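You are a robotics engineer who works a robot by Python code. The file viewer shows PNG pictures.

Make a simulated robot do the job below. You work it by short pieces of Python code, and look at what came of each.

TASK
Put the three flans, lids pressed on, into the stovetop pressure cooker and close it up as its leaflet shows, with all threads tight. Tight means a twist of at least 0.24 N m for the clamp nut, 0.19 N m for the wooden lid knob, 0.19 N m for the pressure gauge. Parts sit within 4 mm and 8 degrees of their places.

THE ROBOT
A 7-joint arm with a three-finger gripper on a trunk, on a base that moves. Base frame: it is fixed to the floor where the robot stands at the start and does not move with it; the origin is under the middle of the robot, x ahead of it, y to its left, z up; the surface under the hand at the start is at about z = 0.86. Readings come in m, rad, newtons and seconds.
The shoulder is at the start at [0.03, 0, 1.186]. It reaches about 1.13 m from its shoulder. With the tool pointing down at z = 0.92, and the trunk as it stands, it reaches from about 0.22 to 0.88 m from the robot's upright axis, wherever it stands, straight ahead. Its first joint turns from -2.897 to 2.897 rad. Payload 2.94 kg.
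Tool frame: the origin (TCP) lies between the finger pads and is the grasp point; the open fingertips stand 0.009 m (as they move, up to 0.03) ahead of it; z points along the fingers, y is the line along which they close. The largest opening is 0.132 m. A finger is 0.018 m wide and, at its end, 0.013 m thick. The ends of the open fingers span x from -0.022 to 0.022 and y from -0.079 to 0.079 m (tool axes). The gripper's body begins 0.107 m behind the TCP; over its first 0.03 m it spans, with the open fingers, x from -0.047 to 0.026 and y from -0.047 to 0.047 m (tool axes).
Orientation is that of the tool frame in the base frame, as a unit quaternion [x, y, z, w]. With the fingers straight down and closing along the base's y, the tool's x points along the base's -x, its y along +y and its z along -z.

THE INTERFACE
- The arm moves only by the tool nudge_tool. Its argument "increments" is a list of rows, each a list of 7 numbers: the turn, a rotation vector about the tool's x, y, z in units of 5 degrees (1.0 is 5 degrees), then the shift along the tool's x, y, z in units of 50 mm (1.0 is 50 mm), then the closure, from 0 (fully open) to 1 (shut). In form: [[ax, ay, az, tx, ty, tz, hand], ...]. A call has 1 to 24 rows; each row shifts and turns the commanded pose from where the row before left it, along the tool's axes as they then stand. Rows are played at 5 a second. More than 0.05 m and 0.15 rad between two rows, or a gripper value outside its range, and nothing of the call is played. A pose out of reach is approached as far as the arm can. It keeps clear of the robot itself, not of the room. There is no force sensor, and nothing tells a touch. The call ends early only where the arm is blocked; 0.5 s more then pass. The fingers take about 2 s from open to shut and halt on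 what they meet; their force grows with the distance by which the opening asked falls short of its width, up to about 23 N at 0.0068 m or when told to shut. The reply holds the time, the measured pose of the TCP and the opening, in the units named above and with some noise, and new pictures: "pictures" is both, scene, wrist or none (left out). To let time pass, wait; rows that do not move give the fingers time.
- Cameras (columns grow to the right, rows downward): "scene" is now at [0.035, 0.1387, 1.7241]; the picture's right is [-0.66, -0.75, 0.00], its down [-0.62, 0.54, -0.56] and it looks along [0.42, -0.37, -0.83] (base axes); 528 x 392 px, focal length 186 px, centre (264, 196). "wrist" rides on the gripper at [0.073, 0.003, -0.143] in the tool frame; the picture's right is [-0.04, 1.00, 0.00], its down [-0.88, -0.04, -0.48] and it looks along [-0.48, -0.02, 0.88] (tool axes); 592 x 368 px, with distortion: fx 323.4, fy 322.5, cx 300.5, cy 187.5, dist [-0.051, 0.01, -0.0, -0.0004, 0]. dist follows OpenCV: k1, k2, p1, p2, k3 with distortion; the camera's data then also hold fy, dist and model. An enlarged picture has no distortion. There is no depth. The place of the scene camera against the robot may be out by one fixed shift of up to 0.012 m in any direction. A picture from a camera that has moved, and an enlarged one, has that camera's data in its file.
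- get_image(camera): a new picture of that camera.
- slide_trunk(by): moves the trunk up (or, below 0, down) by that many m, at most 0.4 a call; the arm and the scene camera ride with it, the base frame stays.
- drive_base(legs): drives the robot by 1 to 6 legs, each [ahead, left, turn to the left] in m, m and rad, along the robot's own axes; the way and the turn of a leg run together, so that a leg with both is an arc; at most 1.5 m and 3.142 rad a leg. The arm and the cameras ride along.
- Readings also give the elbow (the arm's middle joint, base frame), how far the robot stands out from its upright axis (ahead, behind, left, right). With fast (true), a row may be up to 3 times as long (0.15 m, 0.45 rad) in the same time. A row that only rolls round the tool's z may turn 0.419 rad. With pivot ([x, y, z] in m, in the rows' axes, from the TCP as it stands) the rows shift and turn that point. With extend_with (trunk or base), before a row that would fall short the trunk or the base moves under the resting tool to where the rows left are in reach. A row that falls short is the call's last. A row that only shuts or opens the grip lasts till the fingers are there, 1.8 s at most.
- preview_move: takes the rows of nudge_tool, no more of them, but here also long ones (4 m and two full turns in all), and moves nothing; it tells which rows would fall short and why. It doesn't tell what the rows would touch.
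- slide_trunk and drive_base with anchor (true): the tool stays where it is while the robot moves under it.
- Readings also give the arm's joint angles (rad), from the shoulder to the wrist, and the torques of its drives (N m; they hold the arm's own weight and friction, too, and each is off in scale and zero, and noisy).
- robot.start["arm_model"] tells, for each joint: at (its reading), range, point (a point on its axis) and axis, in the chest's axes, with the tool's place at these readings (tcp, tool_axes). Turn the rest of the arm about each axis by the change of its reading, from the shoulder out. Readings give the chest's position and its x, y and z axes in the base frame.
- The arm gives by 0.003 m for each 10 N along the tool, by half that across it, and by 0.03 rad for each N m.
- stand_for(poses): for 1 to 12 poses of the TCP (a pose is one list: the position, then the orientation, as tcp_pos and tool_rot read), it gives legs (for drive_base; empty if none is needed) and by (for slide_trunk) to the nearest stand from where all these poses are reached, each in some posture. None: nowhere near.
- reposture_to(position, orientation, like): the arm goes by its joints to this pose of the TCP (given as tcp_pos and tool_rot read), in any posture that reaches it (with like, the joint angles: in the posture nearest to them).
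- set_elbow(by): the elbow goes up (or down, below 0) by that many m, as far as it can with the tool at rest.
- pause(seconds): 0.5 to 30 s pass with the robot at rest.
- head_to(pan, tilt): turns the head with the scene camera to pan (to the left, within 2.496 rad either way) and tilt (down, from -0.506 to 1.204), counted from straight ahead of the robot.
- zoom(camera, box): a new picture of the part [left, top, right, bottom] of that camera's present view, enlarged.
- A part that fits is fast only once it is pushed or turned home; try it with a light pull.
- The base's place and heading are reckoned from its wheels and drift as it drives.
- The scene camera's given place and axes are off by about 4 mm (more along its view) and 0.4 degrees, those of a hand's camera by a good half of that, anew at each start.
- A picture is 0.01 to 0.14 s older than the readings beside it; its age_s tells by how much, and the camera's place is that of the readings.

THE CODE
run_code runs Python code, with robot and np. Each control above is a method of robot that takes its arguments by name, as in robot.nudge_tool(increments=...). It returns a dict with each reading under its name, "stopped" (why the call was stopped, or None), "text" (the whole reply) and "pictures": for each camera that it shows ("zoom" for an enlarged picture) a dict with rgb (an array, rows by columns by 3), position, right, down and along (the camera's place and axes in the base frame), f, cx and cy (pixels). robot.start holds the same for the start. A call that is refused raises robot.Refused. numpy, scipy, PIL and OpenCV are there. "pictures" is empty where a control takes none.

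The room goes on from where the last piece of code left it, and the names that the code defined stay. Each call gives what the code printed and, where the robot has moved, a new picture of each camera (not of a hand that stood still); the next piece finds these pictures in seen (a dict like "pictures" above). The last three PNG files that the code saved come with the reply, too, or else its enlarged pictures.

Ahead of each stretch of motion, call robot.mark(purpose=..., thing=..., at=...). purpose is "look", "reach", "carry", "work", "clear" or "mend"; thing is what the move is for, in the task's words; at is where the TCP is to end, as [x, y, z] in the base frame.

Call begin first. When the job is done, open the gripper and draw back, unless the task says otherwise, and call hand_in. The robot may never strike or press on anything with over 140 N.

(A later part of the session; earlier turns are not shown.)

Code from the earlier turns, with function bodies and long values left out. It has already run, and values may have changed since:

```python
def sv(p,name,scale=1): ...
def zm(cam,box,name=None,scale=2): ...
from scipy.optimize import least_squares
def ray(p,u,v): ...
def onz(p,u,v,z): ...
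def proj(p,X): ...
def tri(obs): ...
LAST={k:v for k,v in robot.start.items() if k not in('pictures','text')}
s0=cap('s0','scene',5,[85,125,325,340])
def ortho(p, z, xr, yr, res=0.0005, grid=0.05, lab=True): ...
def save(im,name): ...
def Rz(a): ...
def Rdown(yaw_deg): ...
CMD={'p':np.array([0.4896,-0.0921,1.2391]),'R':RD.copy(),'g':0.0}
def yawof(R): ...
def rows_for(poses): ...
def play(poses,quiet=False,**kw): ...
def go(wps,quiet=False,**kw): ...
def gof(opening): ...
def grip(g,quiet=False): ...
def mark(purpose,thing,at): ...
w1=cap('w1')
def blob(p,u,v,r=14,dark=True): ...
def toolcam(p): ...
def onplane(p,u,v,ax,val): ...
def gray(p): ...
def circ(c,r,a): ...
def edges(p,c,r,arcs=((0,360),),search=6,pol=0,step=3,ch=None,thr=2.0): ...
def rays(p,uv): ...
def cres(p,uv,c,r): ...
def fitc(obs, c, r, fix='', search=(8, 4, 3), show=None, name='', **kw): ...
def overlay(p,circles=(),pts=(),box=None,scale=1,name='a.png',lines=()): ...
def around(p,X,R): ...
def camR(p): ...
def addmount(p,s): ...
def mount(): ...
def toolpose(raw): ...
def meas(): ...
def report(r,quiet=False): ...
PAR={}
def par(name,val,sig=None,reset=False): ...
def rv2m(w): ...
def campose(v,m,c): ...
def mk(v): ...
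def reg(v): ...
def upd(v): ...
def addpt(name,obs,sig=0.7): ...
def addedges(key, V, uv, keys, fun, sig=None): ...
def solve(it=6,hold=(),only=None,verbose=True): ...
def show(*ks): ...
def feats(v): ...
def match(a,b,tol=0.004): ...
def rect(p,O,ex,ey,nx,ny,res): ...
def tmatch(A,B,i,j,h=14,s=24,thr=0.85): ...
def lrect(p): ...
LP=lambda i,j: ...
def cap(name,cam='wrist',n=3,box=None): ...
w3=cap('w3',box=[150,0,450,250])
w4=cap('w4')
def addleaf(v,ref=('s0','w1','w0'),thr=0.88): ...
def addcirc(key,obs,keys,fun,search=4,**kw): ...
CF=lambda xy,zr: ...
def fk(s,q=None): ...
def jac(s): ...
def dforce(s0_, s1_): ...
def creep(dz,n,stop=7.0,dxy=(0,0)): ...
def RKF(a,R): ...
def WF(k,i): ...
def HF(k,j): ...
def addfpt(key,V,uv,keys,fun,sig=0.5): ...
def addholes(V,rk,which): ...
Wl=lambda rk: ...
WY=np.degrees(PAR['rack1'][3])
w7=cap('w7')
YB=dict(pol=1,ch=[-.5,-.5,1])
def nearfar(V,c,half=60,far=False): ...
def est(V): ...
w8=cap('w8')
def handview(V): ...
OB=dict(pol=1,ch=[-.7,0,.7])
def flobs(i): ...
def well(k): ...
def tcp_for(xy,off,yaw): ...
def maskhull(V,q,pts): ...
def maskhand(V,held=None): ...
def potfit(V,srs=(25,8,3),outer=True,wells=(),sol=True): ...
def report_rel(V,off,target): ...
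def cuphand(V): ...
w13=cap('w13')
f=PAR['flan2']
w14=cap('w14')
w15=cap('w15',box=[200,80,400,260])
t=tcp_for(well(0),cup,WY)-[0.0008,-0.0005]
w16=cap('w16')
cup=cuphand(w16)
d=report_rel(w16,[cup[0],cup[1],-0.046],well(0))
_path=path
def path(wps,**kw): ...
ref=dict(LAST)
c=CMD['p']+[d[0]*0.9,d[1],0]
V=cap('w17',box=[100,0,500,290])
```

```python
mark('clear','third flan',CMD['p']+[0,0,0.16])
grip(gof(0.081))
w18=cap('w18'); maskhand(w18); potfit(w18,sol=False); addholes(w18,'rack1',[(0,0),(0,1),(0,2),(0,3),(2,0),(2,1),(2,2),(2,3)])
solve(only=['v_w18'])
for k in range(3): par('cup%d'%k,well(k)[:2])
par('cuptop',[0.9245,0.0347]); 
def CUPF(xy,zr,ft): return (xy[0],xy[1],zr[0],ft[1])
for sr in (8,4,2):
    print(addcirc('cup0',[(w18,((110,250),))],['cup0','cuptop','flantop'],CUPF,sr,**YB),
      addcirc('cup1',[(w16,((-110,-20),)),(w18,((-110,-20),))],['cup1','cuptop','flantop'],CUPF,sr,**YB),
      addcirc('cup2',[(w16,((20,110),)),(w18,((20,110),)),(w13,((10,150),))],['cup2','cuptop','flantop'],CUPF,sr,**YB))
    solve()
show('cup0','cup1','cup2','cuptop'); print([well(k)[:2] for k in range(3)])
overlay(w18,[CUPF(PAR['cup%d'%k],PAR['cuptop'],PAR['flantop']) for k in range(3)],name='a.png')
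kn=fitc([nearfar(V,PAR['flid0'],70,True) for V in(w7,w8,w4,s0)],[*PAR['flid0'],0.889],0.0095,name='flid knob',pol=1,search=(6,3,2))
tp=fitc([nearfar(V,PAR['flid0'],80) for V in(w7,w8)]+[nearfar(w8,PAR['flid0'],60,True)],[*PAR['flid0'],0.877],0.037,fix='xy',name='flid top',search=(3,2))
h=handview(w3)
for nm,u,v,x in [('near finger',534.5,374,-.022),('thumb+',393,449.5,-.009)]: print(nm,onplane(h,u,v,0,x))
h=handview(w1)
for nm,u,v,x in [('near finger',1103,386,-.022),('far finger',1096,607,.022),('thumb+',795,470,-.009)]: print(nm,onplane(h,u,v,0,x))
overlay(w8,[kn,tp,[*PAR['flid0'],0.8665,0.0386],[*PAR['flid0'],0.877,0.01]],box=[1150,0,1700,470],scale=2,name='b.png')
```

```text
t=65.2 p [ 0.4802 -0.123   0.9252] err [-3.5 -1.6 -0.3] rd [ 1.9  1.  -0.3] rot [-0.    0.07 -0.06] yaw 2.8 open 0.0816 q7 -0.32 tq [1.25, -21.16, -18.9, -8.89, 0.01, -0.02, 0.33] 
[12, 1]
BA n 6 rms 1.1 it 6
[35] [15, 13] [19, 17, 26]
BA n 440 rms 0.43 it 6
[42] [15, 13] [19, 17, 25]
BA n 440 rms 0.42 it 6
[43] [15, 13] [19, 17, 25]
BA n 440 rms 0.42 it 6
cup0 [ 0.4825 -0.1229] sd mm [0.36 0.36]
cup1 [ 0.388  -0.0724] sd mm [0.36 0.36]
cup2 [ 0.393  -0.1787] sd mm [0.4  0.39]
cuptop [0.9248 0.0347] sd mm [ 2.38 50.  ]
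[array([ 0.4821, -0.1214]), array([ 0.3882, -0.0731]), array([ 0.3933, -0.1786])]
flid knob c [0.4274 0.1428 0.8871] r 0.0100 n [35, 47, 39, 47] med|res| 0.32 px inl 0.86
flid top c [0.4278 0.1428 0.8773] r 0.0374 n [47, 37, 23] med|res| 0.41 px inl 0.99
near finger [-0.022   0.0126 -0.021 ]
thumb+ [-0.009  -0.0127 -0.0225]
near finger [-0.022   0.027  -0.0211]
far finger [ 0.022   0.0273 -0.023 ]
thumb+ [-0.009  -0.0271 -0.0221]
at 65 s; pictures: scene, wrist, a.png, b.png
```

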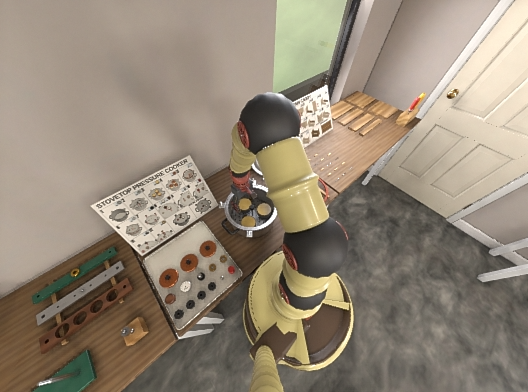

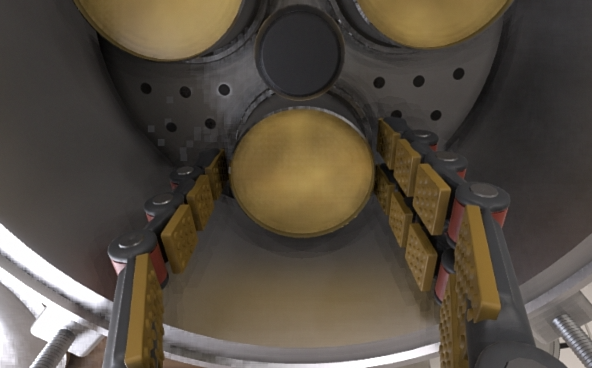

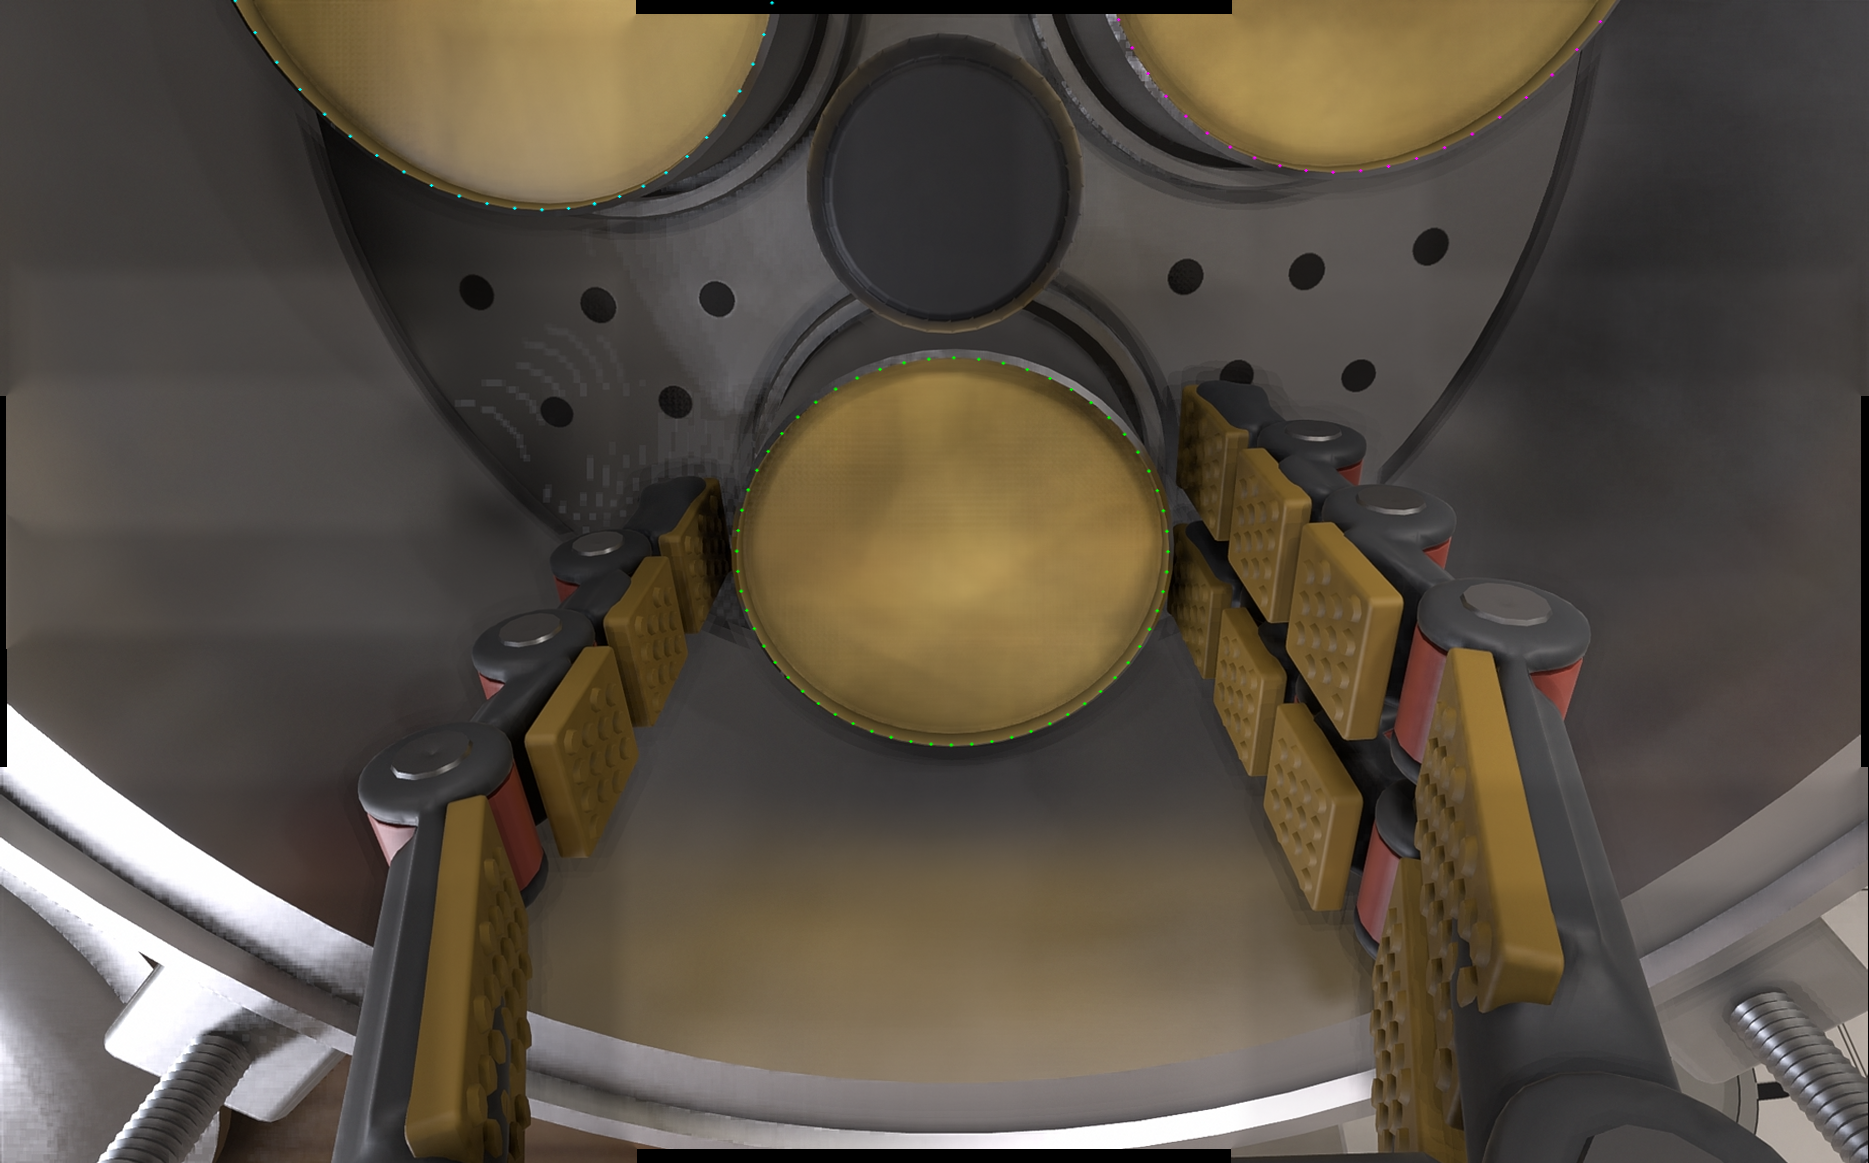

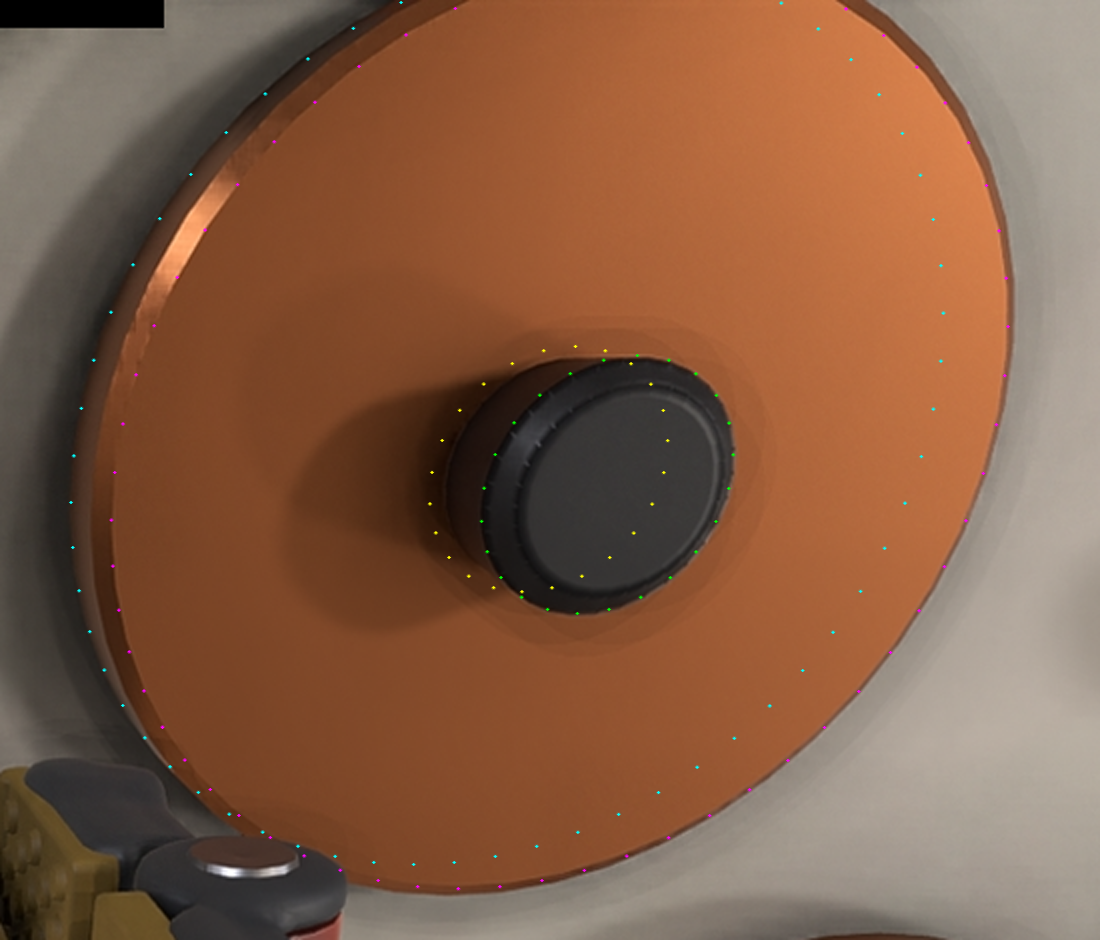

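```python
f=PAR['flid0']; c=CMD['p'].copy()
mark('reach','first flan lid',[f[0],f[1],0.903])
r=go([[c[0]-0.002,c[1],1.075],[f[0],f[1],1.075],[f[0],f[1],0.922]],g=gof(0.034),v=0.04,blend=0.04,gspan=(0.22,0.75))
w19=cap('w19'); maskhand(w19); print(addleaf('w19',thr=0.9))
for sr in (14,5,3):
    print([addcirc('flid%d'%i,[nearfar(w19,PAR['flid%d'%i],80,True)],['flid%d'%i,'flidrim'],CF,sr,**OB) for i in (0,1)]); solve(only=['v_w19'],verbose=False)
solve(); d=report_rel(w19,[0,0],PAR['flid0'])
overlay(w19,[CF(PAR['flid%d'%i],PAR['flidrim']) for i in (0,1)]+[kn],name='a.png')
```

```text
t=69.3 p [0.4275 0.1423 0.9219] err [-0.3 -0.5 -0.1] rd [-0.8 -0.6  0.1] rot [-0.32  0.01  0.04] yaw 2.9 open 0.0339 q7 0.30 tq [0.95, -20.67, -18.25, -7.73, -0.08, -0.08, 0.29] 
1
[[18], [38]]
[[19], [39]]
[[19], [39]]
BA n 446 rms 0.43 it 6
tool [0.4273 0.1412 0.9221] tool-cmd mm [-0.47 -1.52  0.12] tilt [-0.31 -0.07 -0.03] needed shift mm [0.51 1.61]
at 69 s; pictures: scene, wrist, a.png
```

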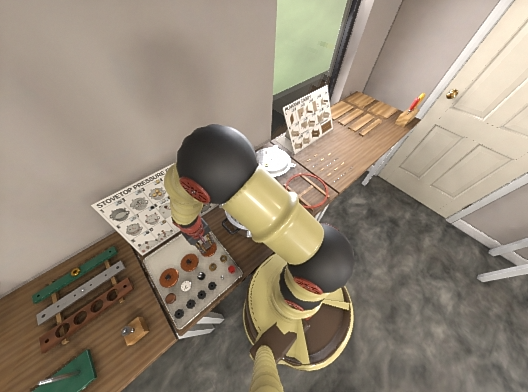

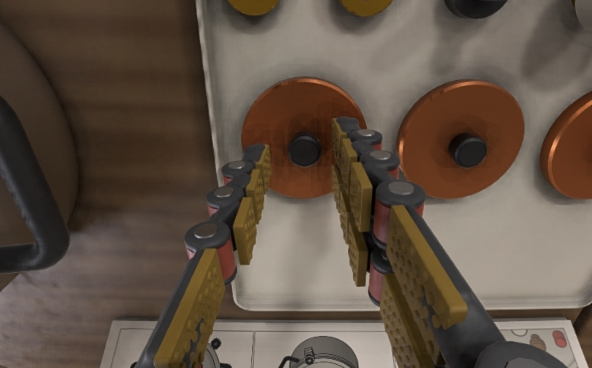

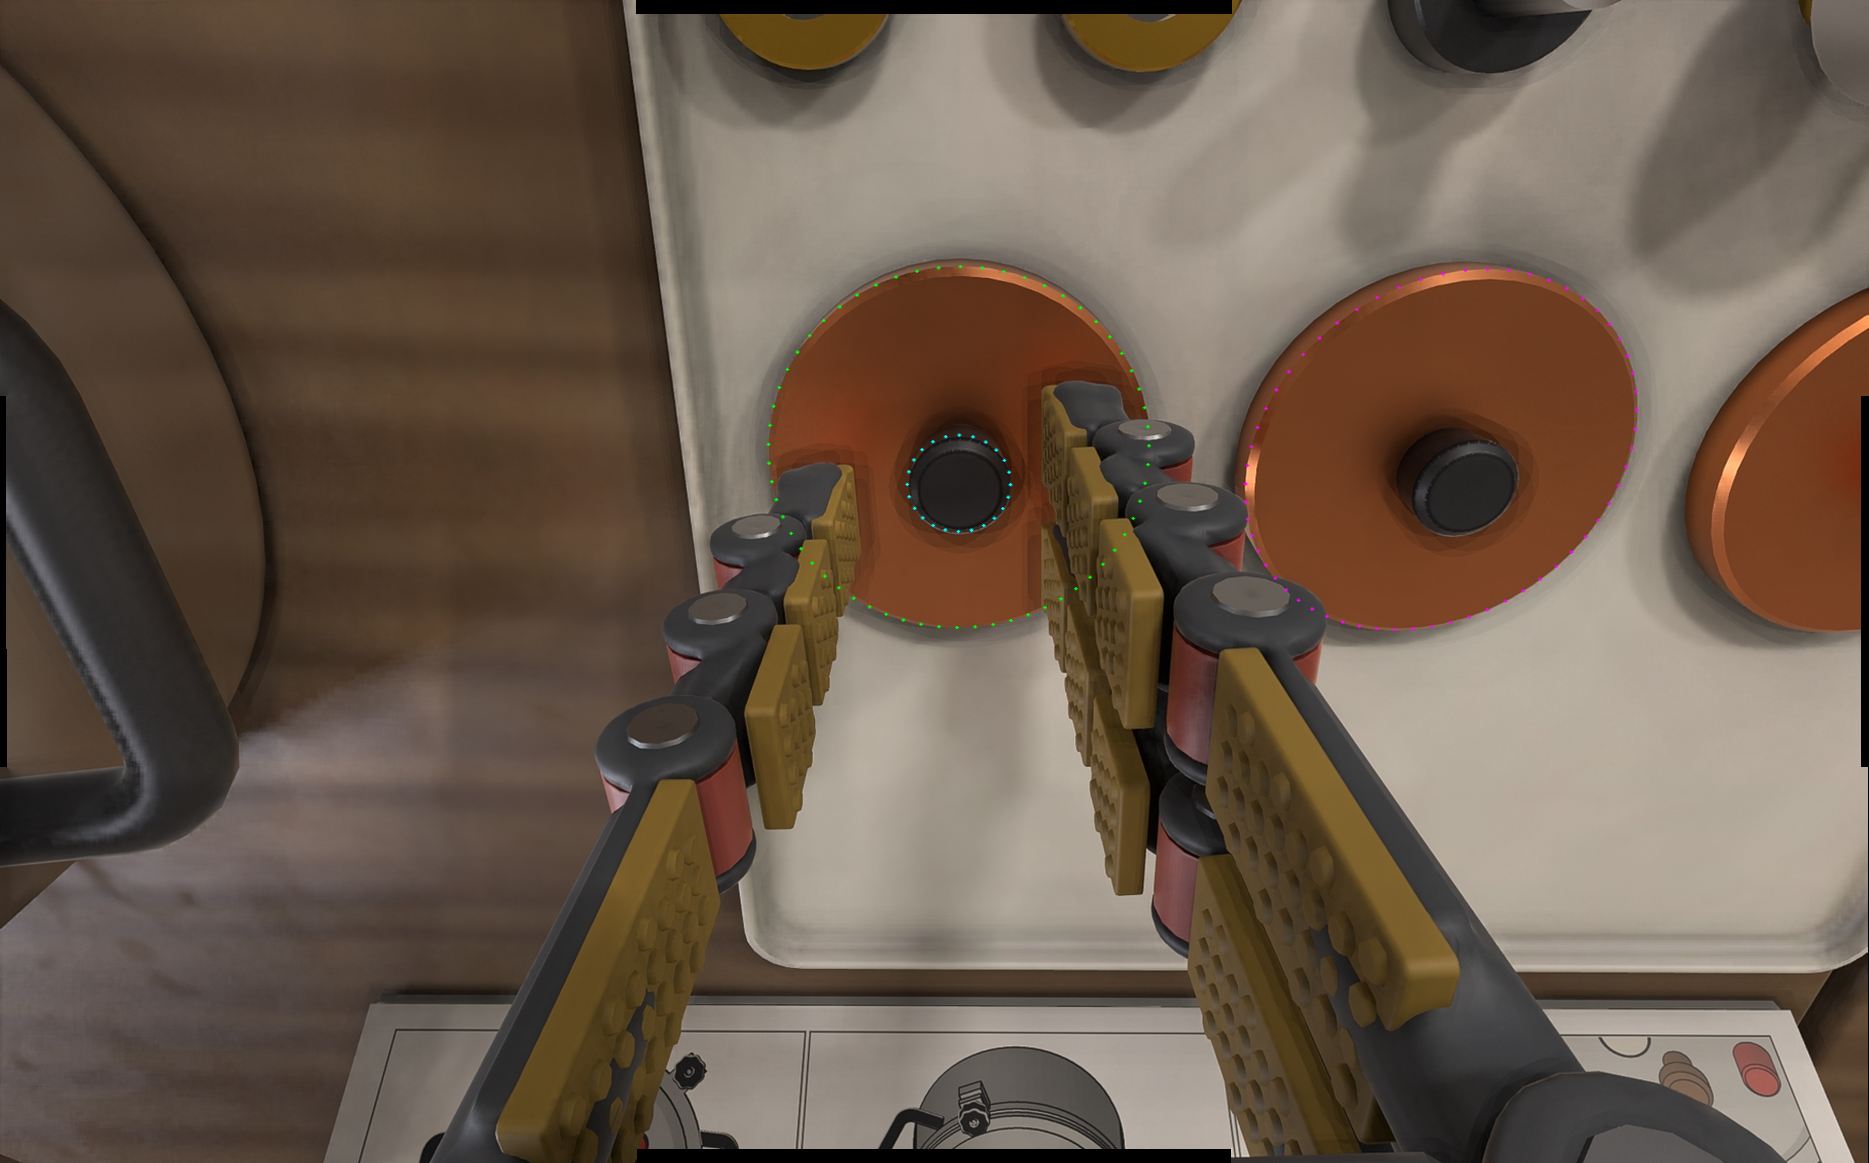

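```python
ref=dict(LAST); c=CMD['p']+[d[0],d[1]*0.8,0]
go([[c[0],c[1],0.9075]],g=gof(0.030),v=0.008); print(dforce(ref,LAST))
creep(-0.002,4,stop=3.5)
V=cap('w20',box=[200,60,420,240]); sv(V,'a.png',2)
```

```text
t=70.6 p [0.4279 0.1426 0.9066] err [-0.4 -1.4 -0.9] rd [1.2 1.2 0.5] rot [-0.44  0.16 -0.08] yaw 2.8 open 0.0311 q7 0.31 tq [0.41, -19.91, -18.39, -7.59, 0.05, 0.07, 0.21] 
[ 0.7068 -1.0792  0.093 ]
t=71.8 p [0.427  0.1411 0.9062] err [-1.3 -2.9  0.7] rd [ 1.1  2.1 -0.7] rot [-0.3   0.06  0.04] yaw 2.9 open 0.0311 q7 0.31 tq [1.46, -19.84, -18.24, -7.47, 0.08, 0.01, 0.21] 
   dF [-0.7  1.7  0.5]
t=72.2 p [0.428  0.1438 0.9033] err [-0.3 -0.3 -0.2] rd [-0.1 -0.9  0.2] rot [-0.35 -0.    0.02] yaw 2.9 open 0.0310 q7 0.31 tq [1.07, -20.25, -17.9, -7.26, 0.11, -0.14, 0.22] 
   dF [-0.6  1.   1. ]
t=72.5 p [0.428  0.1437 0.9031] err [-0.3 -0.3  1.6] rd [-0.1 -0.8  0.2] rot [-0.25 -0.06  0.04] yaw 2.9 open 0.0310 q7 0.30 tq [0.64, -17.2, -16.04, -7.58, -0.05, -0.51, 0.2] 
   dF [-2.5 -0.2  8.3]
at 73 s; pictures: scene, wrist, a.png
```

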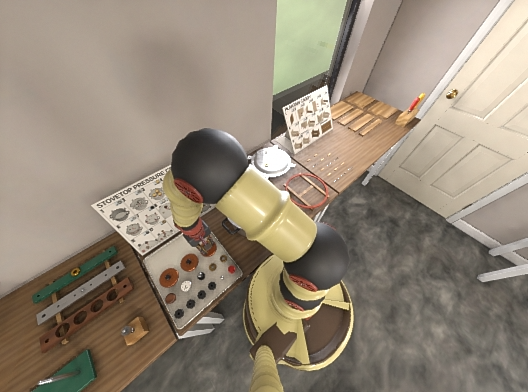

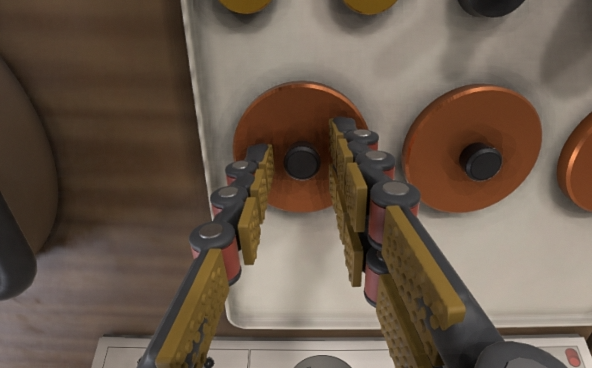

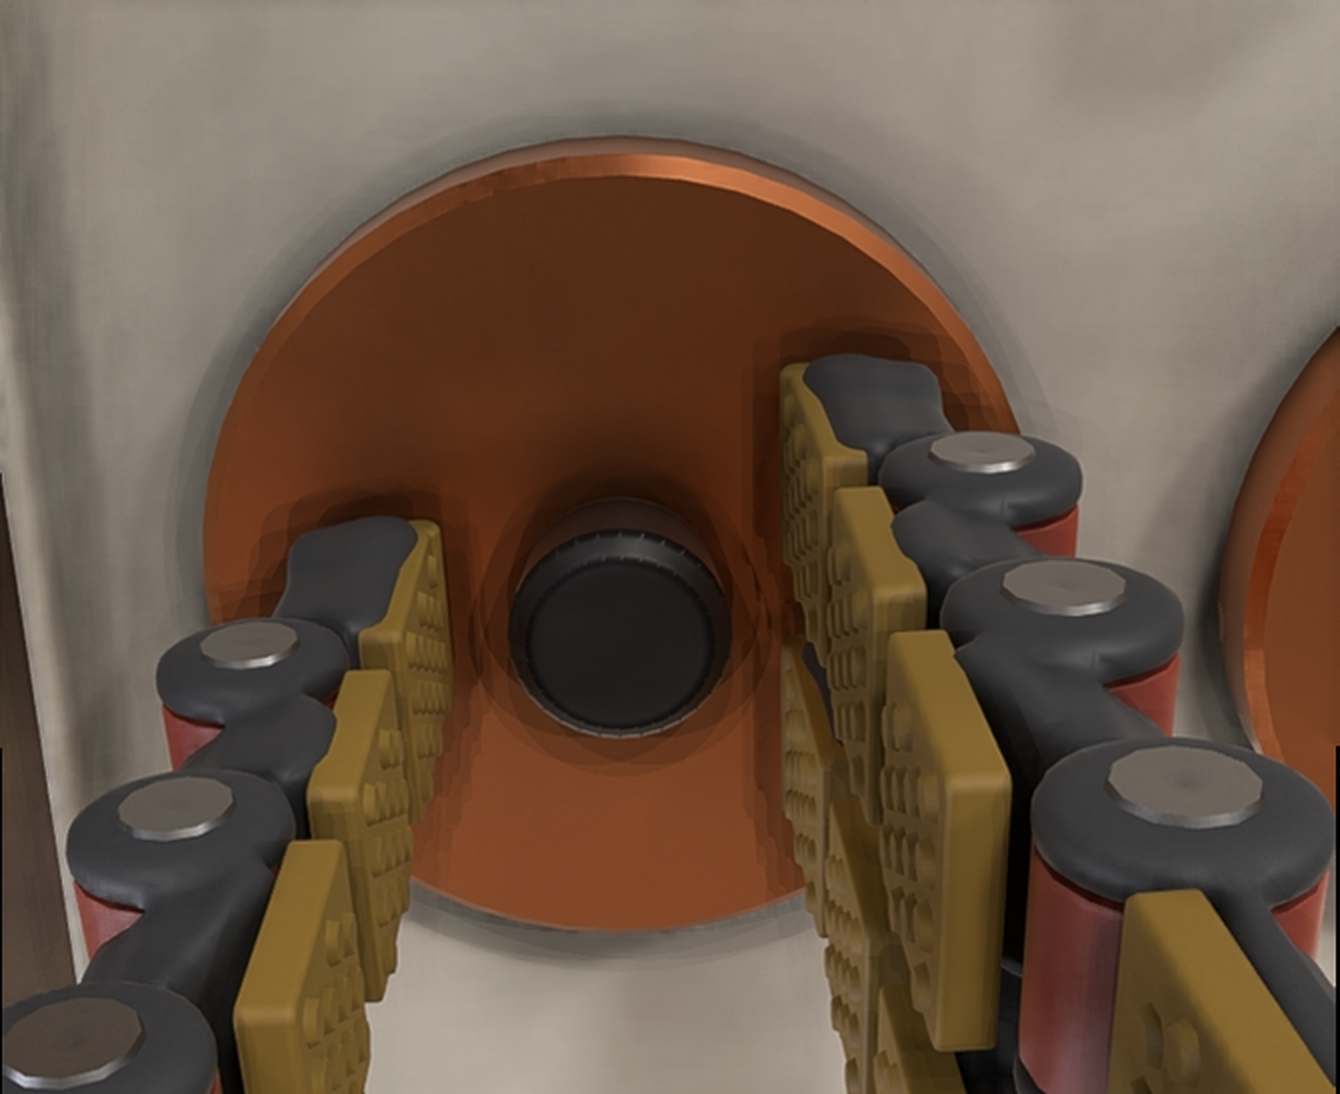

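```python
TIP=0.026
c=CMD['p']+[0,0,0.0025]; play([(c,CMD['R'],CMD['g']),(c,CMD['R'],1.0)])
def free(V): return handview(dict(V,valid=np.ones_like(V['valid'])))
def lidhand(V,z=-0.0275):
    h=free(V); a=fitc([(h,((-25,25),(75,105),(230,290)))],[0,0,z],0.0386,fix='r',name='lid in hand (edge)',search=(12,4,2),**OB)
    b=fitc([(h,((-25,25),(75,105),(230,290)))],[0,0,z],0.0386,fix='zr',name='lid in hand (edge)',search=(12,4,2),**OB)
    return a,b
t=tcp_for(PAR['cup0'],[0,0.0005],WY)+[0.001,0.0005]
mark('carry','first flan lid',[t[0],t[1],0.953])
c=CMD['p'].copy()
go([[c[0],c[1],1.085],[t[0],t[1],1.085],[t[0],t[1],0.975]],v=0.04,blend=0.04)
w21=cap('w21'); maskhand(w21,(0.040,-0.025,-0.039)); potfit(w21,sol=False); addholes(w21,'rack1',[(0,0),(0,1),(0,2),(0,3),(2,0),(2,1),(2,2),(2,3)]); solve()
a,b=lidhand(w21); d=report_rel(w21,[b[0],b[1],-0.037],PAR['cup0'])
overlay(w21,[CUPF(PAR['cup%d'%k],PAR['cuptop'],PAR['flantop']) for k in range(3)],name='a.png')
overlay(free(w21),[a,b],box=[700,220,1220,720],scale=2,name='b.png')
```

```text
t=73.8 p [0.4284 0.143  0.9036] err [ 0.1 -1.1 -0.4] rd [-0.4  1.3 -0.6] rot [-0.2   0.16 -0.04] yaw 2.8 open 0.0194 q7 0.30 tq [0.58, -19.91, -18.28, -7.72, -0.06, -0.01, 0.3] 
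t=77.5 p [ 0.484  -0.1271  0.974 ] err [ 0.5 -4.2 -1. ] rd [-0.6  1.6  0.2] rot [-0.21  0.09 -0.01] yaw 2.8 open 0.0188 q7 -0.32 tq [0.44, -20.85, -19.92, -9.91, 0.0, 0.07, 0.27] 
[38, 22]
BA n 452 rms 0.43 it 6
lid in hand (edge) c [ 0.001   0.0007 -0.0297] r 0.0386 n [36] med|res| 0.43 px inl 1.00
lid in hand (edge) c [-0.0004  0.0012 -0.0275] r 0.0386 n [28] med|res| 0.90 px inl 0.71
tool [ 0.4826 -0.1267  0.9735] tool-cmd mm [-0.92 -3.81 -1.55] tilt [-0.15  0.16  0.05] needed shift mm [0.5  2.67]
at 77 s; pictures: scene, wrist, a.png, b.png
```

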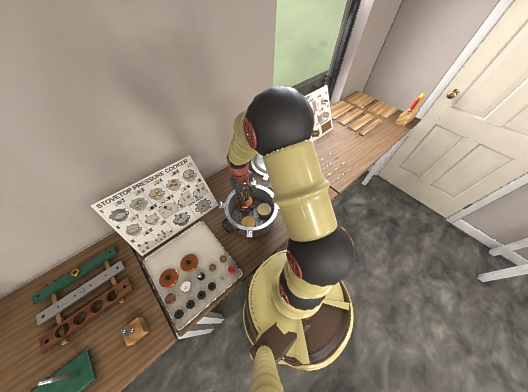

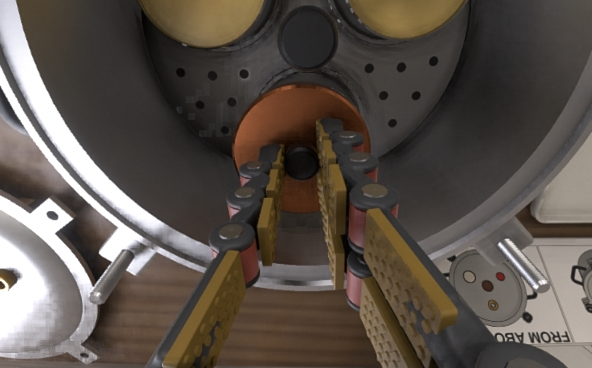

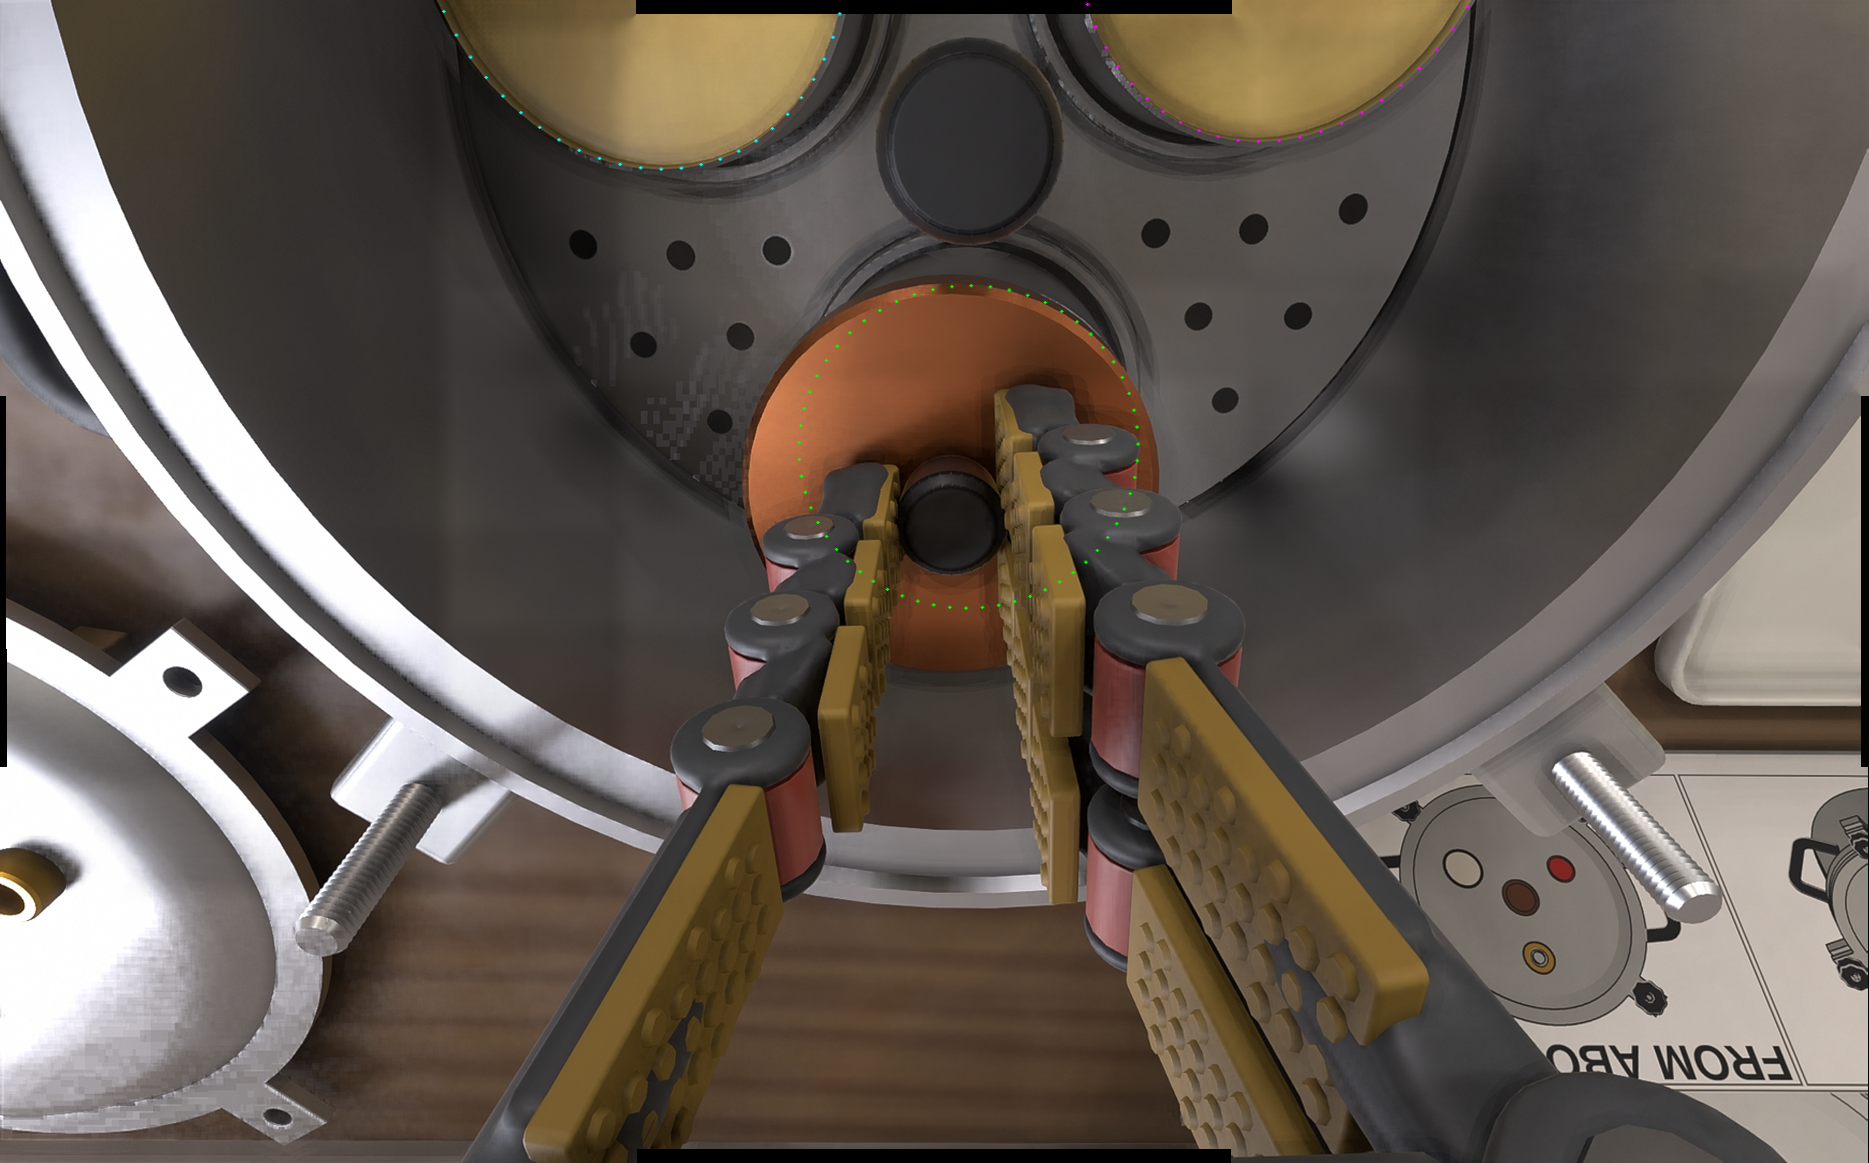

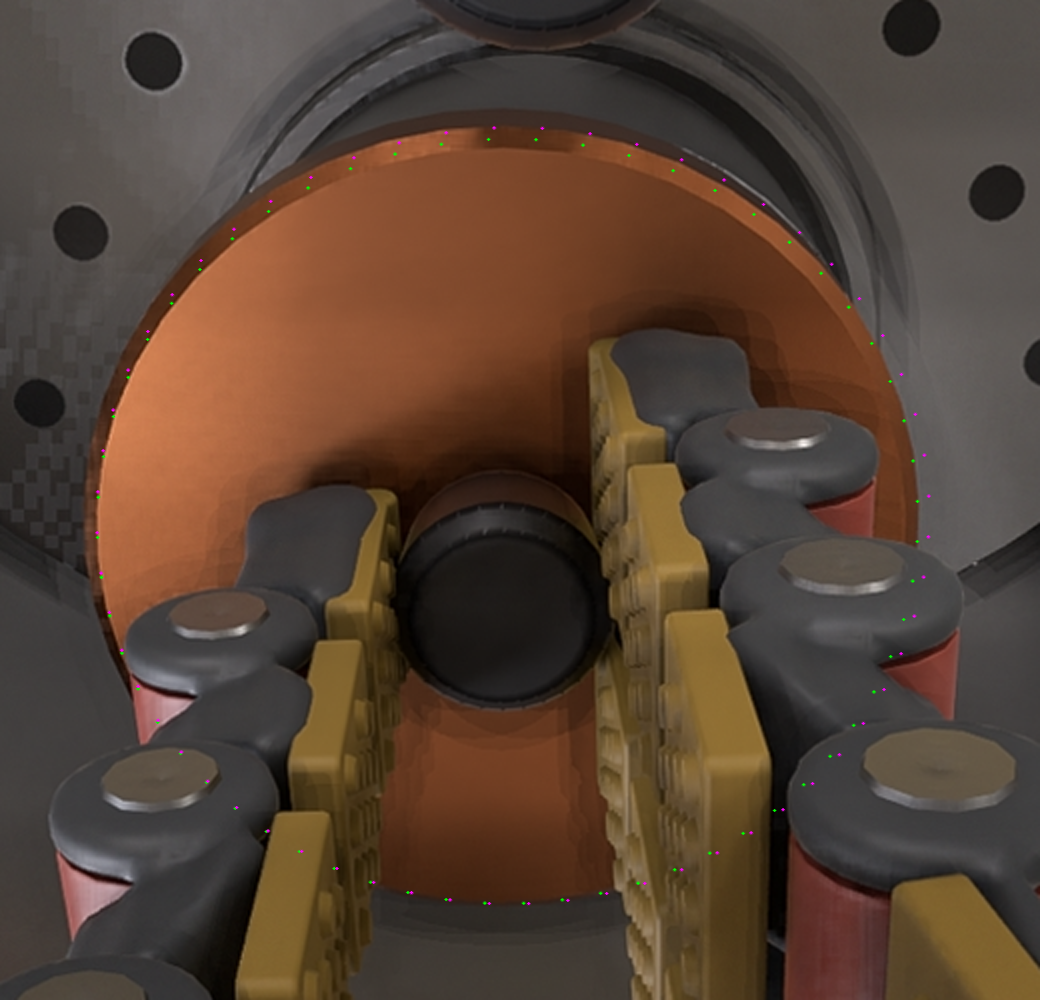

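```python
def multifit(items,x0,search=(4,2),name=''):
    # items: (view,arcs,dz,r,kw) circles on one vertical axis, at known heights; fits x,y
    x=np.array(x0,float)
    for sr in search:
        E=[edges(V,np.array([x[0],x[1],z]),r,arcs,sr,**kw) for V,arcs,z,r,kw in items]
        f=lambda y:np.concatenate([cres(V,e,[y[0],y[1],z],r) for (V,_,z,r,_),e in zip(items,E)])
        x=least_squares(f,x,loss='cauchy',f_scale=0.7,x_scale=1e-3).x
    res=f(x); print(name,np.round(x*1e3,2),'n',[len(e) for e in E],'med %.2f inl %.2f'%(np.median(np.abs(res)),np.mean(np.abs(res)<1.2))); return x
def lidhand(V,zt=-0.0263):
    h=free(V)
    return multifit([(h,((110,270),),zt,0.0374,{}),(h,((-14,20),),zt-0.0015,0.0386,OB),(h,((-60,60),),zt+0.0098,0.0100,dict(pol=1))],[0,0.0003],name='lid in hand')
o=lidhand(w21); d=report_rel(w21,[o[0],o[1],-0.037],PAR['cup0'])
c=CMD['p']+[d[0],d[1]*0.6,0]
go([[c[0],c[1],0.9655]],v=0.005)
def locate(name,held=None,holes=((0,0),(0,1),(0,2),(0,3),(2,0),(2,1),(2,2),(2,3)),full=False):
    V=cap(name); maskhand(V,held); potfit(V,sol=False)
    hs=[h for h in holes if V['valid'][tuple(np.clip(proj(V,HF(*h)(PAR['rack1'],PAR['hole']))[::-1].astype(int),0,np.array(V['valid'].shape)-1))]]
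    addholes(V,'rack1',hs); solve(only=None if full else ['v_'+name]); return V
w22=locate('w22',(0.040,-0.025,-0.039)); o=lidhand(w22); d=report_rel(w22,[o[0],o[1],-0.037],PAR['cup0'])
overlay(free(w22),[[*o,-0.0263,0.0374],[*o,-0.0278,0.0386],[*o,-0.0165,0.01]],box=[700,220,1220,720],scale=2,name='b.png')
```

```text
lid in hand [-0.07  0.11] n [49, 11, 40] med 0.28 inl 0.90
tool [ 0.4826 -0.1267  0.9735] tool-cmd mm [-0.92 -3.81 -1.55] tilt [-0.15  0.16  0.05] needed shift mm [0.16 3.77]
t=79.2 p [ 0.4841 -0.1232  0.9662] err [ 0.4 -2.6  0.7] rd [-1.9  1.3 -0.7] rot [-0.12  0.2  -0.04] yaw 2.8 open 0.0188 q7 -0.31 tq [0.07, -20.55, -19.54, -10.2, -0.09, 0.06, 0.29] 
[35, 18]
BA n 6 rms 0.42 it 4
lid in hand [-0.01  0.12] n [50, 11, 40] med 0.26 inl 0.99
tool [ 0.4835 -0.1236  0.9658] tool-cmd mm [-0.18 -3.    0.3 ] tilt [-0.13  0.22  0.03] needed shift mm [-0.76  0.67]
at 79 s; pictures: scene, wrist, b.png
```

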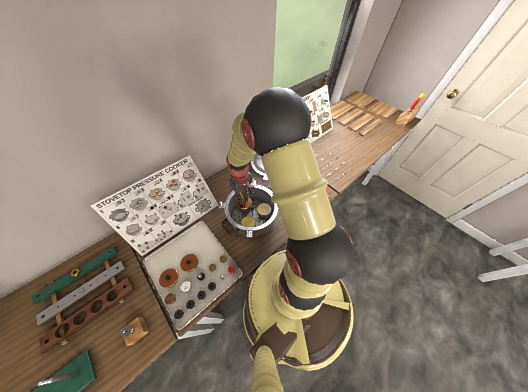

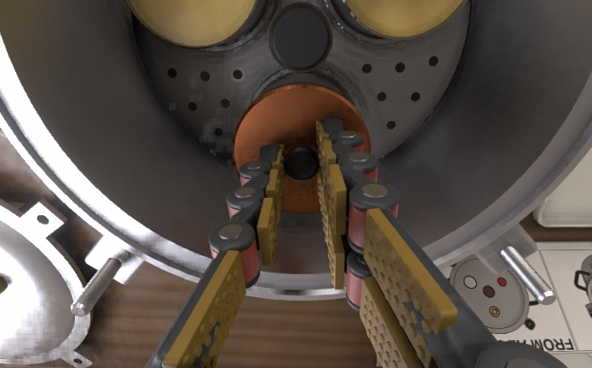

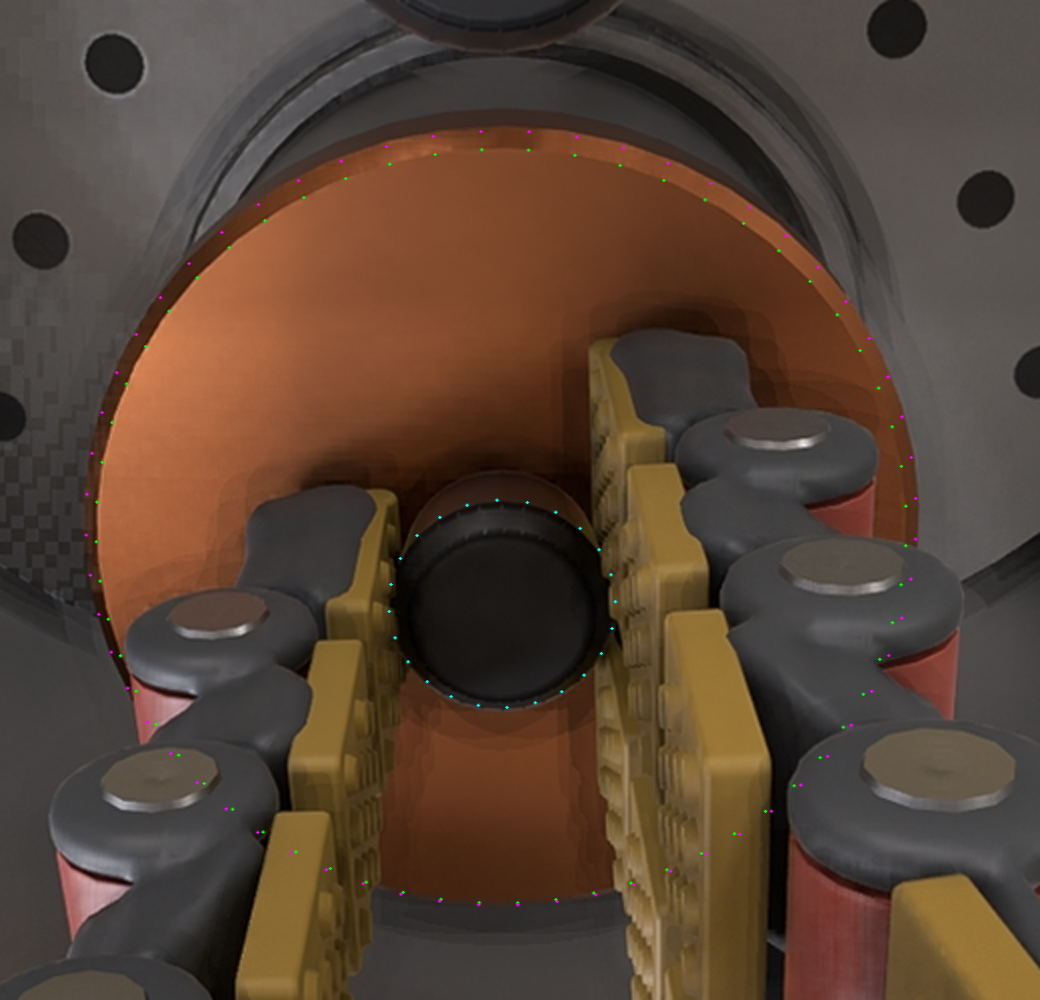

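```python
mark('work','press first flan lid on',[*PAR['cup0'],0.953])
creep(-0.003,6,stop=14,dxy=(-0.0006,0.0005))
w23=locate('w23',(0.040,-0.025,-0.039)); o=lidhand(w23); d=report_rel(w23,[o[0],o[1],-0.037],PAR['cup0'])
overlay(free(w23),[[*o,-0.0263,0.0374],[*o,-0.0278,0.0386],[*o,-0.0165,0.01]],box=[700,170,1220,720],scale=2,name='b.png')
```

```text
t=79.7 p [ 0.4831 -0.1213  0.9631] err [ 0.  -1.2  0.6] rd [-1.2  1.  -0.3] rot [-0.22  0.19  0.  ] yaw 2.9 open 0.0188 q7 -0.31 tq [0.63, -21.69, -19.7, -9.41, 0.13, -0.03, 0.26] 
   dF [ 0.7  0.2 -0.8]
t=80.2 p [ 0.4824 -0.1214  0.9583] err [-0.7 -1.3 -1.2] rd [-0.8 -0.   0.5] rot [-0.18  0.2   0.04] yaw 2.9 open 0.0188 q7 -0.31 tq [0.64, -21.99, -19.61, -9.51, 0.04, -0.01, 0.33] 
   dF [ 0.8  0.4 -1.1]
t=80.8 p [ 0.4826 -0.1218  0.9559] err [-0.5 -1.7 -0.6] rd [-0.3  1.4 -0.7] rot [-0.14  0.23 -0.03] yaw 2.8 open 0.0188 q7 -0.31 tq [1.27, -20.9, -19.1, -9.65, 0.0, -0.08, 0.23] 
   dF [0.5 1.6 0.7]
t=81.2 p [ 0.4819 -0.1225  0.9542] err [-1.2 -2.3  0.7] rd [-0.1  0.9  1.4] rot [-0.35  0.22 -0.01] yaw 2.8 open 0.0188 q7 -0.30 tq [-0.25, -20.39, -18.04, -8.53, 0.35, 0.12, 0.18] 
   dF [ 0.7 -1.6  2. ]
t=81.6 p [ 0.4822 -0.1226  0.9542] err [-0.9 -2.5  3.7] rd [-0.1  0.8  1.4] rot [-0.38  0.18  0.01] yaw 2.9 open 0.0188 q7 -0.30 tq [-1.62, -18.39, -15.79, -6.89, 0.38, 0.03, 0.33] 
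   dF [ 0.3 -3.7  7. ]
t=82.0 p [ 0.4821 -0.1217  0.9541] err [-1.  -1.6  6.6] rd [-0.1 -0.1  1.4] rot [-0.3  -0.02  0.1 ] yaw 2.9 open 0.0188 q7 -0.30 tq [0.15, -14.87, -13.24, -5.57, 0.18, -0.23, 0.34] 
   dF [ 0.  -0.4 14.4]
[29, 15]
BA n 6 rms 0.59 it 5
lid in hand [0.13 0.16] n [51, 11, 40] med 0.24 inl 0.99
tool [ 0.482  -0.1218  0.9547] tool-cmd mm [-1.06 -1.7   7.16] tilt [-0.28  0.05  0.1 ] needed shift mm [ 0.46 -1.08]
at 82 s; pictures: scene, wrist, b.png
```

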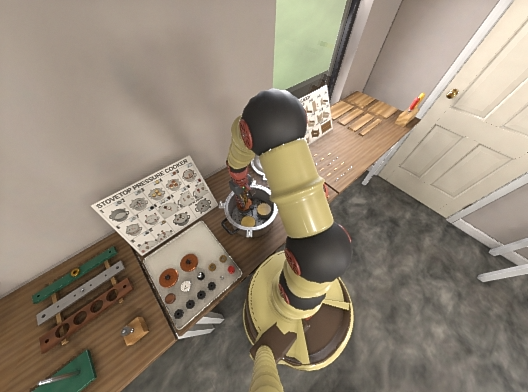

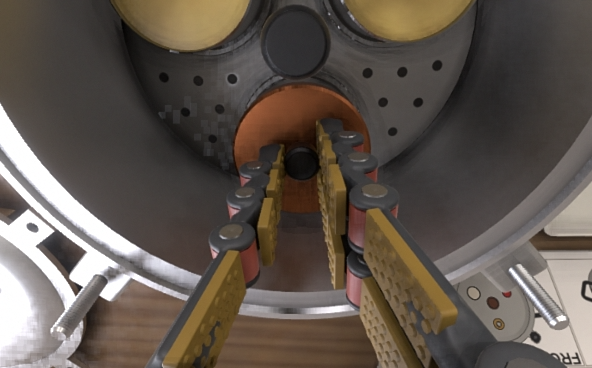

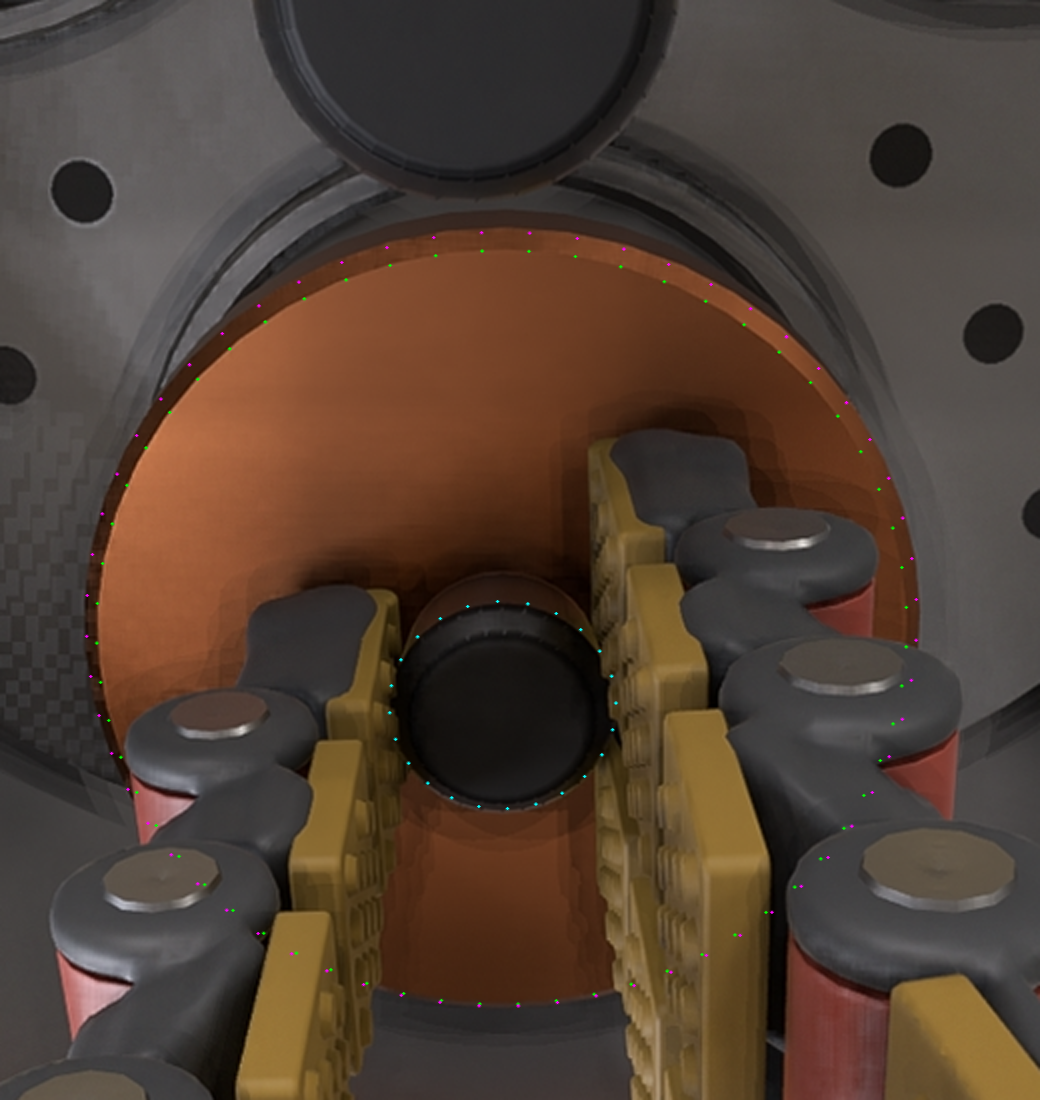

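```python
creep(-0.003,2,stop=30)
w24=locate('w24',(0.040,-0.025,-0.039)); o=lidhand(w24); d=report_rel(w24,[o[0],o[1],-0.037],PAR['cup0'])
p=zm('wrist',[250,50,350,112],'a.png')
```

```text
t=82.5 p [ 0.4815 -0.1219  0.9534] err [-1.6 -1.8  8.9] rd [0.7 1.4 0.1] rot [-0.27  0.09  0.13] yaw 3.0 open 0.0188 q7 -0.31 tq [-0.57, -12.51, -12.47, -5.3, 0.24, -0.53, 0.3] 
   dF [-1.6 -0.8  4.1]
t=83.0 p [ 0.4835 -0.122   0.9543] err [ 0.4 -1.9 12.8] rd [-0.6  0.4  0.2] rot [-0.12  0.23  0.07] yaw 2.9 open 0.0188 q7 -0.31 tq [-0.28, -10.18, -10.2, -4.59, -0.03, -1.12, 0.42] 
   dF [-3.3  0.6 10.9]
[29, 16]
BA n 6 rms 0.79 it 5
lid in hand [0.4  0.13] n [50, 11, 40] med 0.51 inl 0.82
tool [ 0.4827 -0.1219  0.9539] tool-cmd mm [-0.36 -1.79 12.38] tilt [-0.1   0.22  0.09] needed shift mm [-0.39 -1.09]
at 83 s; pictures: scene, wrist, a.png
```

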